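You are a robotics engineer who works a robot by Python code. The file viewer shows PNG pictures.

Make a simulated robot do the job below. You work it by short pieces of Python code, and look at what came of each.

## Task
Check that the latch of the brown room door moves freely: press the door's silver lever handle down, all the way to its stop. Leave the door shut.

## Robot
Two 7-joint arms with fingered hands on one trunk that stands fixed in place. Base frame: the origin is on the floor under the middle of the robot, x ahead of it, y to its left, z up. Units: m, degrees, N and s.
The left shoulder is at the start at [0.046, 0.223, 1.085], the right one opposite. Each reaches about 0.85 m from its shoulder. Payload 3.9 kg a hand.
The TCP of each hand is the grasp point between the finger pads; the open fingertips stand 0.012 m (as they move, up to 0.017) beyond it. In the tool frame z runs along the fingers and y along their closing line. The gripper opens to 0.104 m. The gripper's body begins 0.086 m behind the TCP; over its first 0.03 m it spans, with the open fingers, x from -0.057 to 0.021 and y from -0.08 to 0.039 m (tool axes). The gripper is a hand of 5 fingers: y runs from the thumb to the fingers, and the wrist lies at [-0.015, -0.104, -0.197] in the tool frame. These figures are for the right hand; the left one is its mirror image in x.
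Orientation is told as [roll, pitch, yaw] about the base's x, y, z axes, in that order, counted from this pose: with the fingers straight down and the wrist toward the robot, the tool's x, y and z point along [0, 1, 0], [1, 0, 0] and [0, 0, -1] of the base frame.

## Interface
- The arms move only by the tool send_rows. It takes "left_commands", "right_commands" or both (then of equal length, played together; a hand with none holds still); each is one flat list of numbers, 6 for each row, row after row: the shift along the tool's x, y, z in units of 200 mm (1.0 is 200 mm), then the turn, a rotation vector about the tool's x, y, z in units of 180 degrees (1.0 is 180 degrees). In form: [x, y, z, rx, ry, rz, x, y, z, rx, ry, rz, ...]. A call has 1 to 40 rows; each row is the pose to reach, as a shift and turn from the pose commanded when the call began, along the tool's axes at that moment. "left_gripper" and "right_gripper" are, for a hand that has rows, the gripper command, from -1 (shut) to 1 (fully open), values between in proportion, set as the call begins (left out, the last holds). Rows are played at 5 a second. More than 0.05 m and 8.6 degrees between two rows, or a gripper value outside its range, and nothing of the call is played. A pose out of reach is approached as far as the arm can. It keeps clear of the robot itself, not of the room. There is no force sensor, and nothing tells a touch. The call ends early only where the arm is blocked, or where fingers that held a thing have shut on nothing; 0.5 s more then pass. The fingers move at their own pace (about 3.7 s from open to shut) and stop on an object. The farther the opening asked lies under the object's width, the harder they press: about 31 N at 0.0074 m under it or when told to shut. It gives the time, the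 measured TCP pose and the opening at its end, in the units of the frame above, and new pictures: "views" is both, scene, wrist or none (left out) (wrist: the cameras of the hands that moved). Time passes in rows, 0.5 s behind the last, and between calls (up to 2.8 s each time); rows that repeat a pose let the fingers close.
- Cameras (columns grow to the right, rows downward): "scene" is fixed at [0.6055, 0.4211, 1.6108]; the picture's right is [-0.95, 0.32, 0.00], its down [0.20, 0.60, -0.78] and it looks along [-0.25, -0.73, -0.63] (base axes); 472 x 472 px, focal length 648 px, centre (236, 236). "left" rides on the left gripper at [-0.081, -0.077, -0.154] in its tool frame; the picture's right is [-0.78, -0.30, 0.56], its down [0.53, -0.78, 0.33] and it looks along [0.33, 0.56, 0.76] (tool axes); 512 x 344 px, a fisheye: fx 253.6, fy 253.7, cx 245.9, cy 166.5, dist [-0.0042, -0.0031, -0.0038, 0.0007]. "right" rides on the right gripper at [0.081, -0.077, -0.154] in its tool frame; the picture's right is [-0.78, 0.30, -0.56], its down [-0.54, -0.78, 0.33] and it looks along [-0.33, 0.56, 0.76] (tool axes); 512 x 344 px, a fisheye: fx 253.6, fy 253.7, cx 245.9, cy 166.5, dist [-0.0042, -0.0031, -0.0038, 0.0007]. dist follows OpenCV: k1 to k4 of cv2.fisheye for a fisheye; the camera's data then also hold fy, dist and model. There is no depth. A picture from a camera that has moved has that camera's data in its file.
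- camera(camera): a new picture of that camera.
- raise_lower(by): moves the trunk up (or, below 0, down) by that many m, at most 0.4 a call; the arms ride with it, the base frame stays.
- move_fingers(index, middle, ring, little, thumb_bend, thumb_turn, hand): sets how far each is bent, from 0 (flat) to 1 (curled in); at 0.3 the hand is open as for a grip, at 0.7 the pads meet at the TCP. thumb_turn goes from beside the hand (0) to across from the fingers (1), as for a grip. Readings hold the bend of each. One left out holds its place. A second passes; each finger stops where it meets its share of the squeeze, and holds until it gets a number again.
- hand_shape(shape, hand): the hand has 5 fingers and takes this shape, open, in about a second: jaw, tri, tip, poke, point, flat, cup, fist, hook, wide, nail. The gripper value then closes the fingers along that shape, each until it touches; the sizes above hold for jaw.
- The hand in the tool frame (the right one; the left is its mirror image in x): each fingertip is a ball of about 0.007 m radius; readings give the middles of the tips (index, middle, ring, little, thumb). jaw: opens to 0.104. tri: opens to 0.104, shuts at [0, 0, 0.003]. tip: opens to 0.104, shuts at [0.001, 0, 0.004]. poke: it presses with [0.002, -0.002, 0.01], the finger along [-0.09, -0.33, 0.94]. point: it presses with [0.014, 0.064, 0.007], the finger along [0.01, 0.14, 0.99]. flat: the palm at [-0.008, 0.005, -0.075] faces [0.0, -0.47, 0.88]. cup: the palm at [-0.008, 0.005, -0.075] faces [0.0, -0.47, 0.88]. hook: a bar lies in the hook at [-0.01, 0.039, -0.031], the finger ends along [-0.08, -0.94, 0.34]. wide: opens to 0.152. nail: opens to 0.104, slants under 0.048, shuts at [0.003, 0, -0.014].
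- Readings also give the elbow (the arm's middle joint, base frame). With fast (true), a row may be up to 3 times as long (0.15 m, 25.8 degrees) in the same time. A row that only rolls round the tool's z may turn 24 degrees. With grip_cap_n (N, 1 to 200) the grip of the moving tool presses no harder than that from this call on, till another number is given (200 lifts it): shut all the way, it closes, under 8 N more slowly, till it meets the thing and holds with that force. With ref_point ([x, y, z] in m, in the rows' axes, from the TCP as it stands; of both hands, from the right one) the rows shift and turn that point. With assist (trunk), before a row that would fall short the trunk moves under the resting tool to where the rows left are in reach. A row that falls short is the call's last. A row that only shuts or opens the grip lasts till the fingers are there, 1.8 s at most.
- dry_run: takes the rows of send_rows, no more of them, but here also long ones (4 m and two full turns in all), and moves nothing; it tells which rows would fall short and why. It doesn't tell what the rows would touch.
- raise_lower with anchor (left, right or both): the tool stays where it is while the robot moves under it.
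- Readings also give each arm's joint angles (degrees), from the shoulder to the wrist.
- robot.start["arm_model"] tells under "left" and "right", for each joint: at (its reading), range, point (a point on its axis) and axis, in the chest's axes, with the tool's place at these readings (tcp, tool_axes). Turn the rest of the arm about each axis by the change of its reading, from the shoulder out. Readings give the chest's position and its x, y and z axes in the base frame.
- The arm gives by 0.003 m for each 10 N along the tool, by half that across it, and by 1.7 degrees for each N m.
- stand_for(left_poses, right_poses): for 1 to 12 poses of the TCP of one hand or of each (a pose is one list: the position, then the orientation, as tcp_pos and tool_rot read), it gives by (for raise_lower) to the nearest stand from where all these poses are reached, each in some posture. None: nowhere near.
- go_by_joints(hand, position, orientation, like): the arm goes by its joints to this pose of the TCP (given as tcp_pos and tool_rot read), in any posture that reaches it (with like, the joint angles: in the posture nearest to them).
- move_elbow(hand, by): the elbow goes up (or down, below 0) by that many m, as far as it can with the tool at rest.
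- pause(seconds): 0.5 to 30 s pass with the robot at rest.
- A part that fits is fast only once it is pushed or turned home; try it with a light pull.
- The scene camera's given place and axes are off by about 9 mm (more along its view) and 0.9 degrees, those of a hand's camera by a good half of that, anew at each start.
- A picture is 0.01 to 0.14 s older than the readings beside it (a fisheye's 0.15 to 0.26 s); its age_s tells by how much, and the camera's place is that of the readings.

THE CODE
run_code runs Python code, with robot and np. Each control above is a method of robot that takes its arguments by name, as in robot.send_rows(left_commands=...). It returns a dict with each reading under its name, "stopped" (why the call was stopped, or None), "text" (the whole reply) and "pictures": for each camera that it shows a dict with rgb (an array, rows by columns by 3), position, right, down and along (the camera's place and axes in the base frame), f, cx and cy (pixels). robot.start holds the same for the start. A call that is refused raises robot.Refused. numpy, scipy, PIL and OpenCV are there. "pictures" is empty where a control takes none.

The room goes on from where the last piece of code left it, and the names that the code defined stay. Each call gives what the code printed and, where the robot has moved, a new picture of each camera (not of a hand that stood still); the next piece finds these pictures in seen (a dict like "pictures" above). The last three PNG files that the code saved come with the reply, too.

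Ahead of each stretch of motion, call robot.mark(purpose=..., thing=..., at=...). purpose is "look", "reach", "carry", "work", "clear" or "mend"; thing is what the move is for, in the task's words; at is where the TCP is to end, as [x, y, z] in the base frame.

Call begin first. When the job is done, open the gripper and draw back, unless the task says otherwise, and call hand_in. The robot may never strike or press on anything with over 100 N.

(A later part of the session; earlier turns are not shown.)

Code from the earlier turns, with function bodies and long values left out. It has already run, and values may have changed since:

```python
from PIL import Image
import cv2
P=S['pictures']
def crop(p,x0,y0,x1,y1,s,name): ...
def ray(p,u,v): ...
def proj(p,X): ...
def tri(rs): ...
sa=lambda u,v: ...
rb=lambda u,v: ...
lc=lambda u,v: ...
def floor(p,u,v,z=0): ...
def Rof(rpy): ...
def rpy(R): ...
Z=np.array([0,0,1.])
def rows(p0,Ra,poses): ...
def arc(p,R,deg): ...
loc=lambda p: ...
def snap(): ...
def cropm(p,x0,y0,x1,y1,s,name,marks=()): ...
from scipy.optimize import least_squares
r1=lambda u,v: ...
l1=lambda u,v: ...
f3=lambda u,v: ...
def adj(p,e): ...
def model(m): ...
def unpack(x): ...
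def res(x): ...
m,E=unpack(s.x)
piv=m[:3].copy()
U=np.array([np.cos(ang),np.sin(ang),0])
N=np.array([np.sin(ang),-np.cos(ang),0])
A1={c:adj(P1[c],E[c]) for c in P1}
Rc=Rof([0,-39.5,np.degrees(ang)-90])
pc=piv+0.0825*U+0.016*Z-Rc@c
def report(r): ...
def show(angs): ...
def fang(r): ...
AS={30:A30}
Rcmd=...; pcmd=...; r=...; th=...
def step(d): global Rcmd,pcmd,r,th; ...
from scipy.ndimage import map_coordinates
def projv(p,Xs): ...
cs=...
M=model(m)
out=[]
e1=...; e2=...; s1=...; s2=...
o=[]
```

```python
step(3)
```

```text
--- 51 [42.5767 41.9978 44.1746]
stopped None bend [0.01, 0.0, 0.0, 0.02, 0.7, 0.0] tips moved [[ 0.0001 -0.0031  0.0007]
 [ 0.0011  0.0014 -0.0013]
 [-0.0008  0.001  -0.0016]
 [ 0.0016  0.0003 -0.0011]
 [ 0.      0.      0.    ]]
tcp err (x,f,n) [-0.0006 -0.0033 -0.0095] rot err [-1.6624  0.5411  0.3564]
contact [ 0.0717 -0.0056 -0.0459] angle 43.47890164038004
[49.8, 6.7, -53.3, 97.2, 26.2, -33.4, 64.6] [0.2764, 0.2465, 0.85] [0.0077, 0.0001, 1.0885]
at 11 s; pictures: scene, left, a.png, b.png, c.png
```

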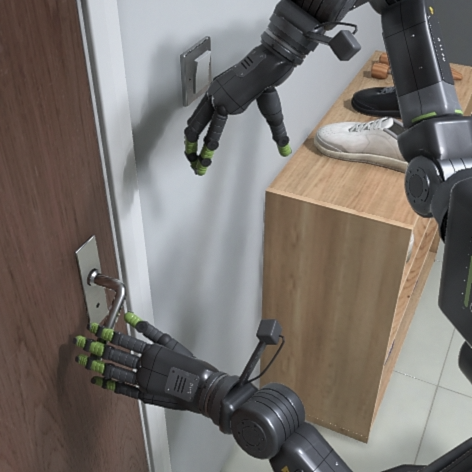

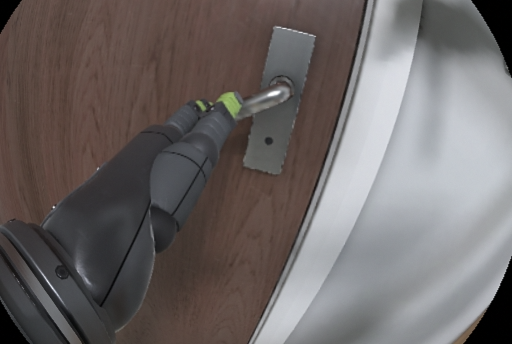

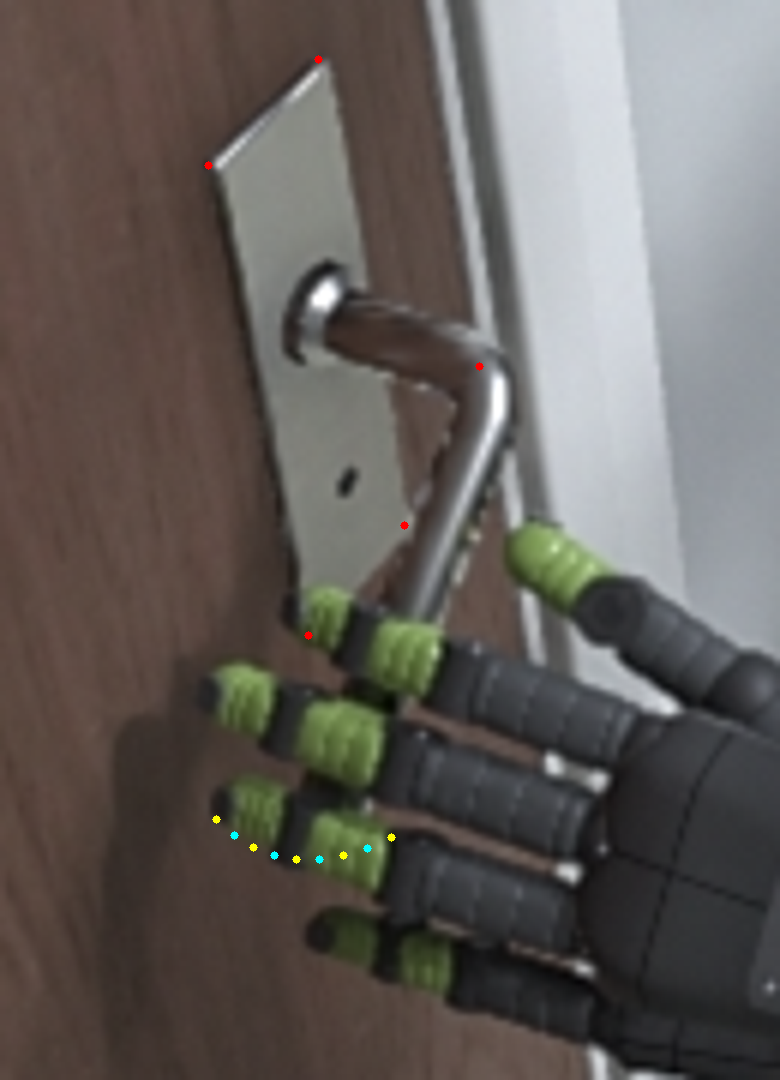

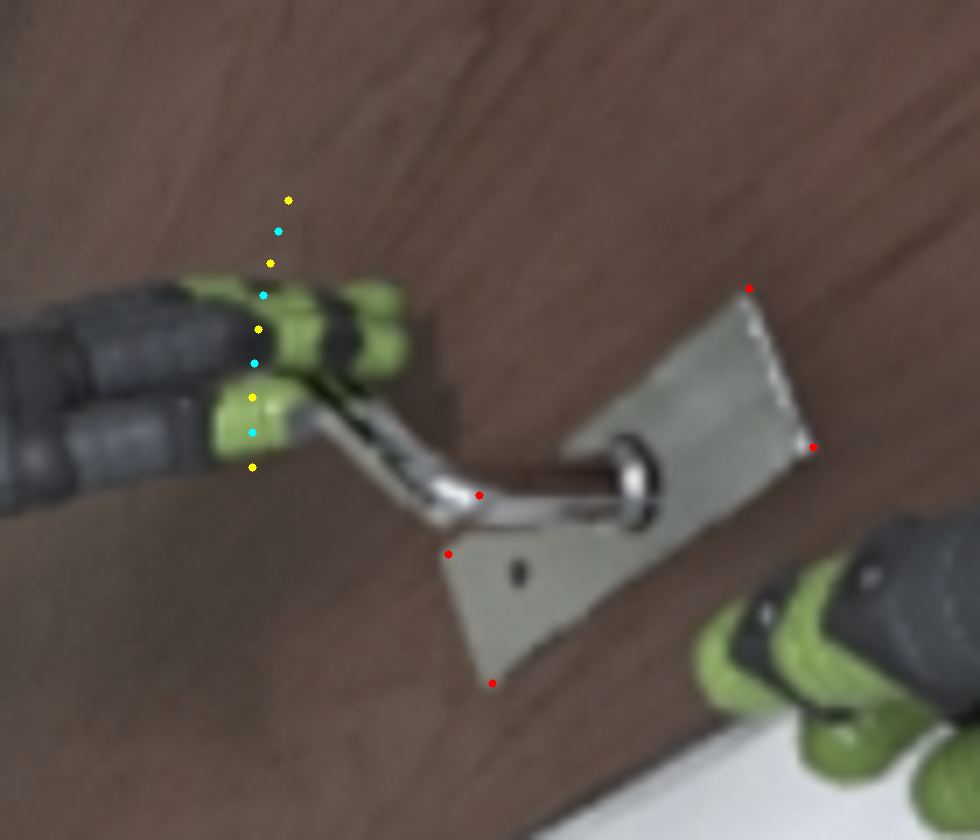

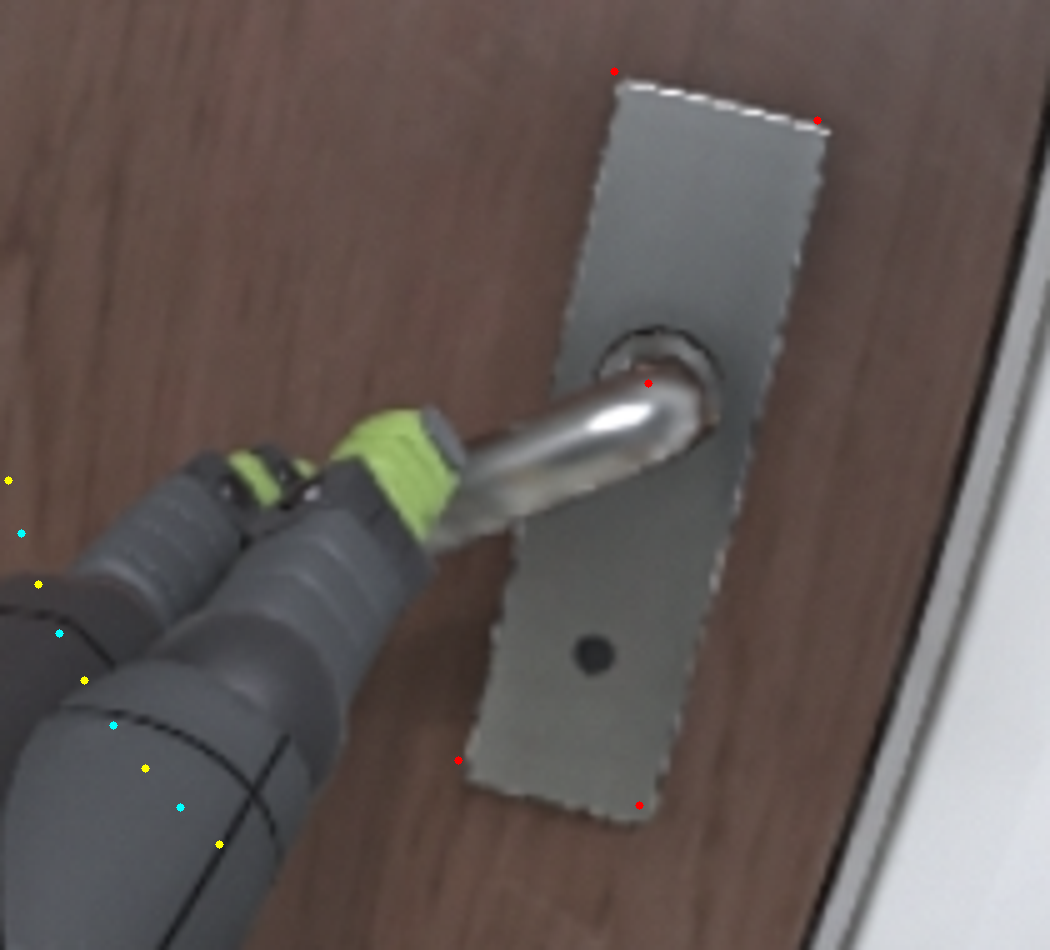

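```python
cs[51]=[(618,86),(829,134),(466,782),(651,826),(594,655)]
out=[]
for k in (41,48,51):
    p=AS[k]['left'];uv=np.array(cs[k])/5+[149.5,9.5]
    f=lambda e:np.r_[np.ravel([proj(adj(p,e),M[n])-q for n,q in zip(('TL','TR','BL','BR','key'),uv)])/.5,e/[.002,.002,.002,.004,.004,.004]]
    p=adj(p,least_squares(f,np.zeros(6)).x)
    u,v=projv(p,piv+s1[...,None]*e1+s2[...,None]*e2)
    im=cv2.remap(np.array(p['rgb'],dtype=np.uint8),u.astype('f4'),v.astype('f4'),cv2.INTER_CUBIC)
    g=cv2.GaussianBlur(im[...,1].astype('f4'),(0,0),4);gy=np.gradient(g,axis=0)
    xs=np.arange(170,480);ys=185+np.argmin(gy[185:270,170:480],axis=0)
    print(k,40-np.degrees(np.arctan(np.polyfit(xs,ys,1)[0])))
    for y in (75,245):cv2.line(im,(0,y),(700,y),(255,255,0),1)
    cv2.putText(im,str(k),(10,30),0,1,(255,0,0),2);out.append(im)
Image.fromarray(np.vstack(out)).save('a.png')
def doorshift(p):
    g0=cv2.cvtColor(np.array(P['scene']['rgb'],dtype=np.uint8),cv2.COLOR_RGB2GRAY).astype('f4');g1=cv2.cvtColor(np.array(p['rgb'],dtype=np.uint8),cv2.COLOR_RGB2GRAY).astype('f4')
    g0=cv2.GaussianBlur(g0,(0,0),1);g1=cv2.GaussianBlur(g1,(0,0),1)
    dv=proj(A1['scene'],M['TL']-0.001*N)-proj(A1['scene'],M['TL'])
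    o=[]
    for (y0,y1,x0,x1) in ((228,266,68,102),(30,80,174,200)):
        yy,xx=np.mgrid[y0:y1,x0:x1];ds=np.arange(-4,8,.1)
        sc=[np.corrcoef(g0[y0:y1,x0:x1].ravel(),map_coordinates(g1,[yy+d*dv[1],xx+d*dv[0]],order=1).ravel())[0,1] for d in ds]
        o.append(round(ds[np.argmax(sc)],1))
    return o
for k in AS:print(k,'door out mm / wall switch (reference)',doorshift(AS[k]['scene']))
```

```text
41 32.6231385598211
48 36.775198887533016
51 36.22472010953413
30 door out mm / wall switch (reference) [np.float64(0.1), np.float64(-0.1)]
36 door out mm / wall switch (reference) [np.float64(0.0), np.float64(-0.1)]
41 door out mm / wall switch (reference) [np.float64(0.3), np.float64(0.0)]
48 door out mm / wall switch (reference) [np.float64(1.0), np.float64(-0.1)]
51 door out mm / wall switch (reference) [np.float64(3.0), np.float64(-0.1)]
at 11 s; pictures: a.png
```

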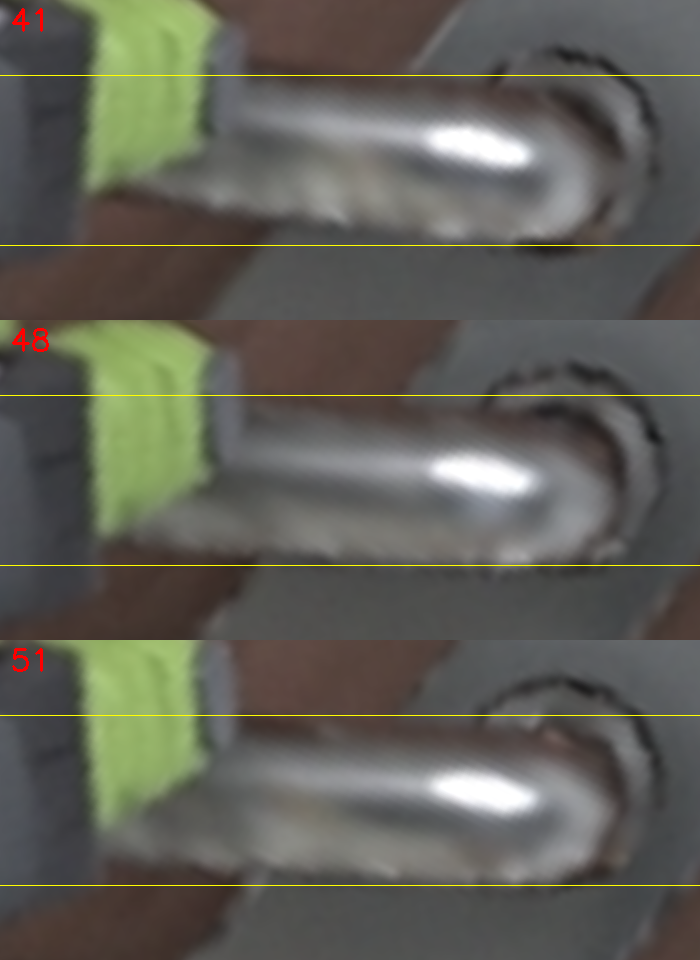

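```python
def arcb(d,b):
    p,R=arc(pc,Rc,d);return p+b*N,R
poses=[arcb(48,.0015),arcb(43,.003),arcb(38,.003)];th=38
robot.mark(purpose='work',thing='silver lever handle',at=[float(x) for x in poses[-1][0]])
r=robot.send_rows(left_commands=rows(pcmd,Rcmd,poses));pcmd,Rcmd=poses[-1];report(r)
print(doorshift(robot.camera(camera='scene')['pictures']['scene']))
```

```text
stopped None bend [0.0, 0.0, 0.0, 0.02, 0.7, 0.0] tips moved [[ 0.0015 -0.0029  0.0025]
 [ 0.0014  0.0007  0.    ]
 [ 0.0001 -0.0008 -0.0001]
 [-0.0007 -0.0003 -0.0003]
 [ 0.      0.      0.    ]]
tcp err (x,f,n) [ 0.0008 -0.0011 -0.004 ] rot err [-1.1516  0.1585  0.0715]
contact [ 0.0783  0.0003 -0.0346] angle 34.64043541164207
[55.0, 8.8, -56.4, 96.6, 25.1, -35.5, 59.1] [0.2936, 0.255, 0.872] [0.0063, -0.001, 1.089]
[np.float64(0.1), np.float64(0.0)]
at 12 s; pictures: scene, left
```

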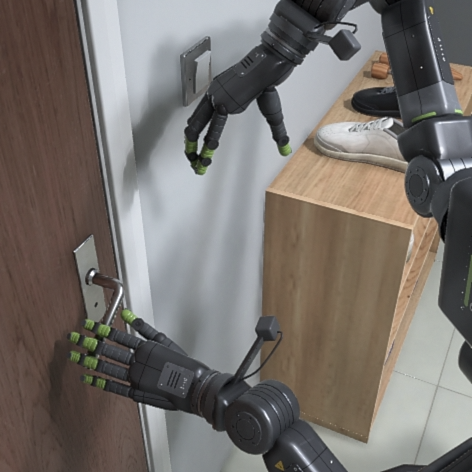

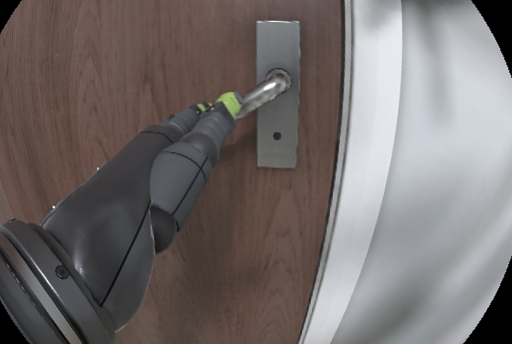

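```python
poses=[arcb(d,.003) for d in (33,27,21,15,9,3)]
for du,dn,dz in ((0,.003,.008),(0,0,.024),(.006,-.018,.04),(.02,-.05,.05),(.036,-.085,.055),(.047,-.11,.057),(.05,-.12,.058)):
    poses.append((pc+du*U+dn*N+dz*Z,Rc))
cmd=rows(pcmd,Rcmd,poses)
d=robot.dry_run(left_commands=cmd);print(d['text'])
if 'every row is in reach' in d['text']:
    robot.mark(purpose='clear',thing='silver lever handle',at=[float(x) for x in poses[-1][0]])
    r=robot.send_rows(left_commands=cmd);pcmd,Rcmd=poses[-1];print(r['stopped'],r['left_tcp_pos'])
    Af=show([0]);print(doorshift(Af['scene']))
```

```text
every row is in reach
left fingertips at the last pose, as now bent (base frame): [[0.548, -0.076, 1.089], [0.572, -0.068, 1.093], [0.581, -0.046, 1.092], [0.578, -0.013, 1.083], [0.496, -0.064, 1.083]]
None [0.5145, -0.0248, 1.0128]
[np.float64(0.1), np.float64(-0.1)]
at 16 s; pictures: scene, left, a.png, b.png, c.png
```

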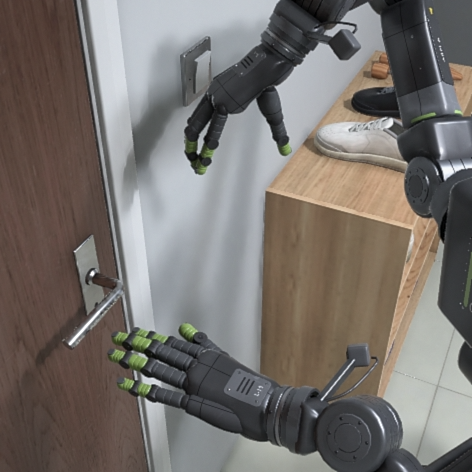

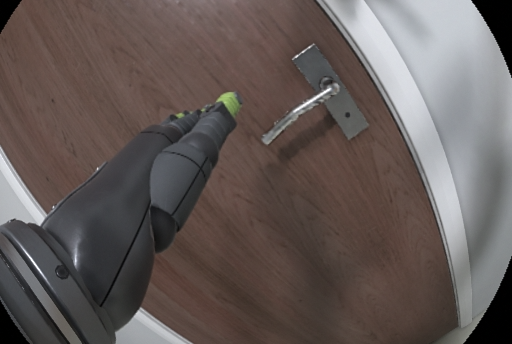

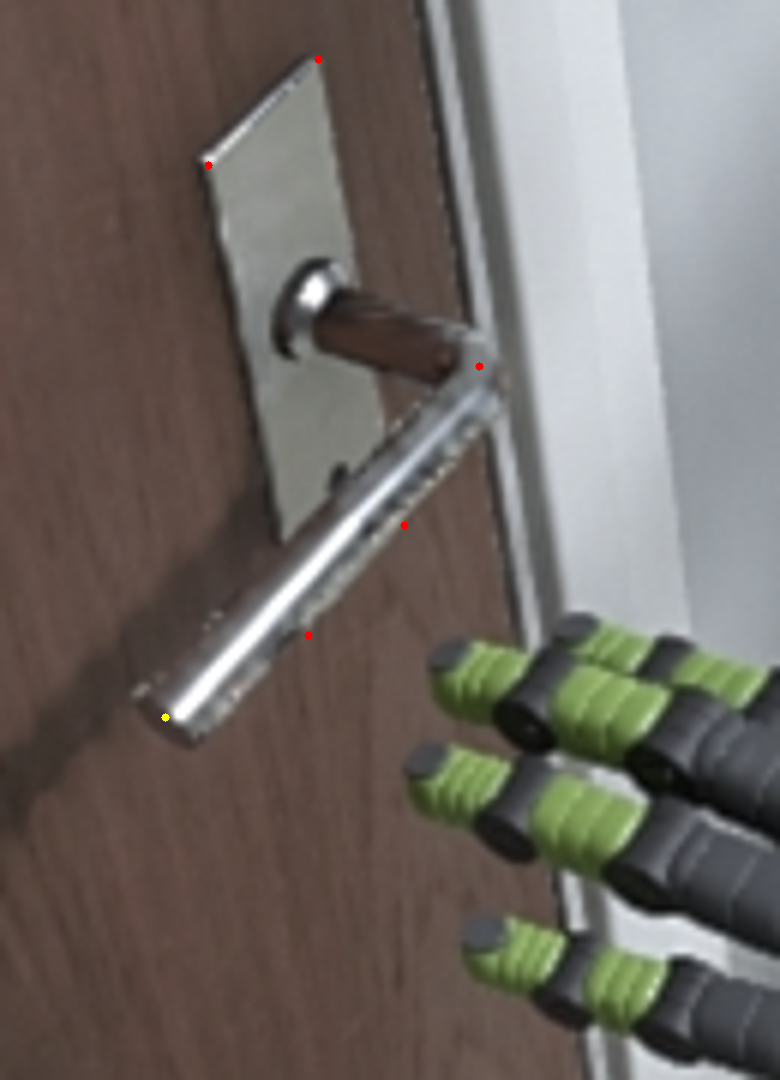

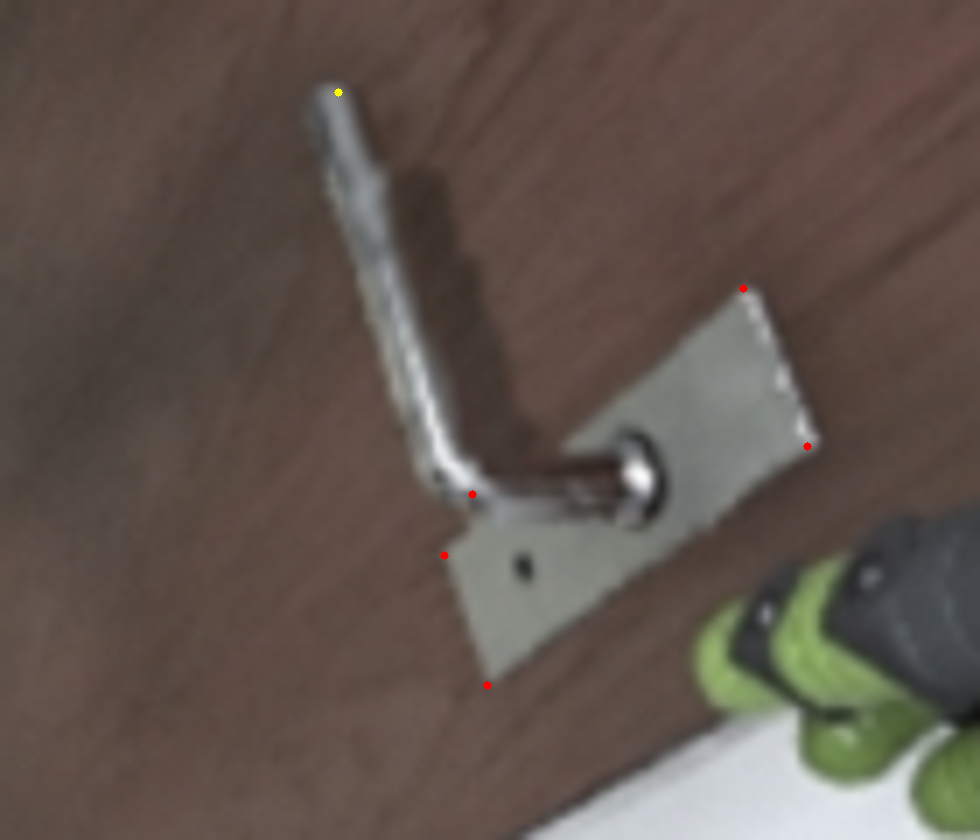

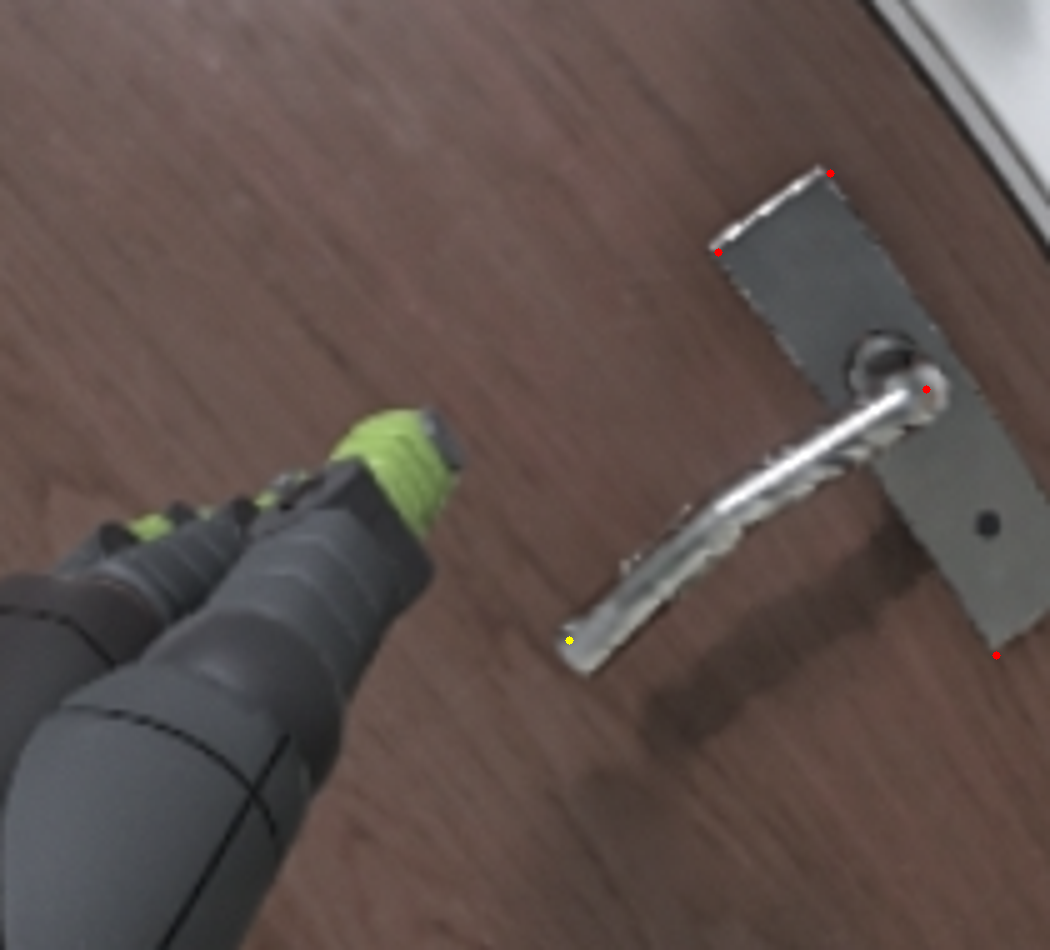

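Request:
hand_in()

```text
Handed in.
```

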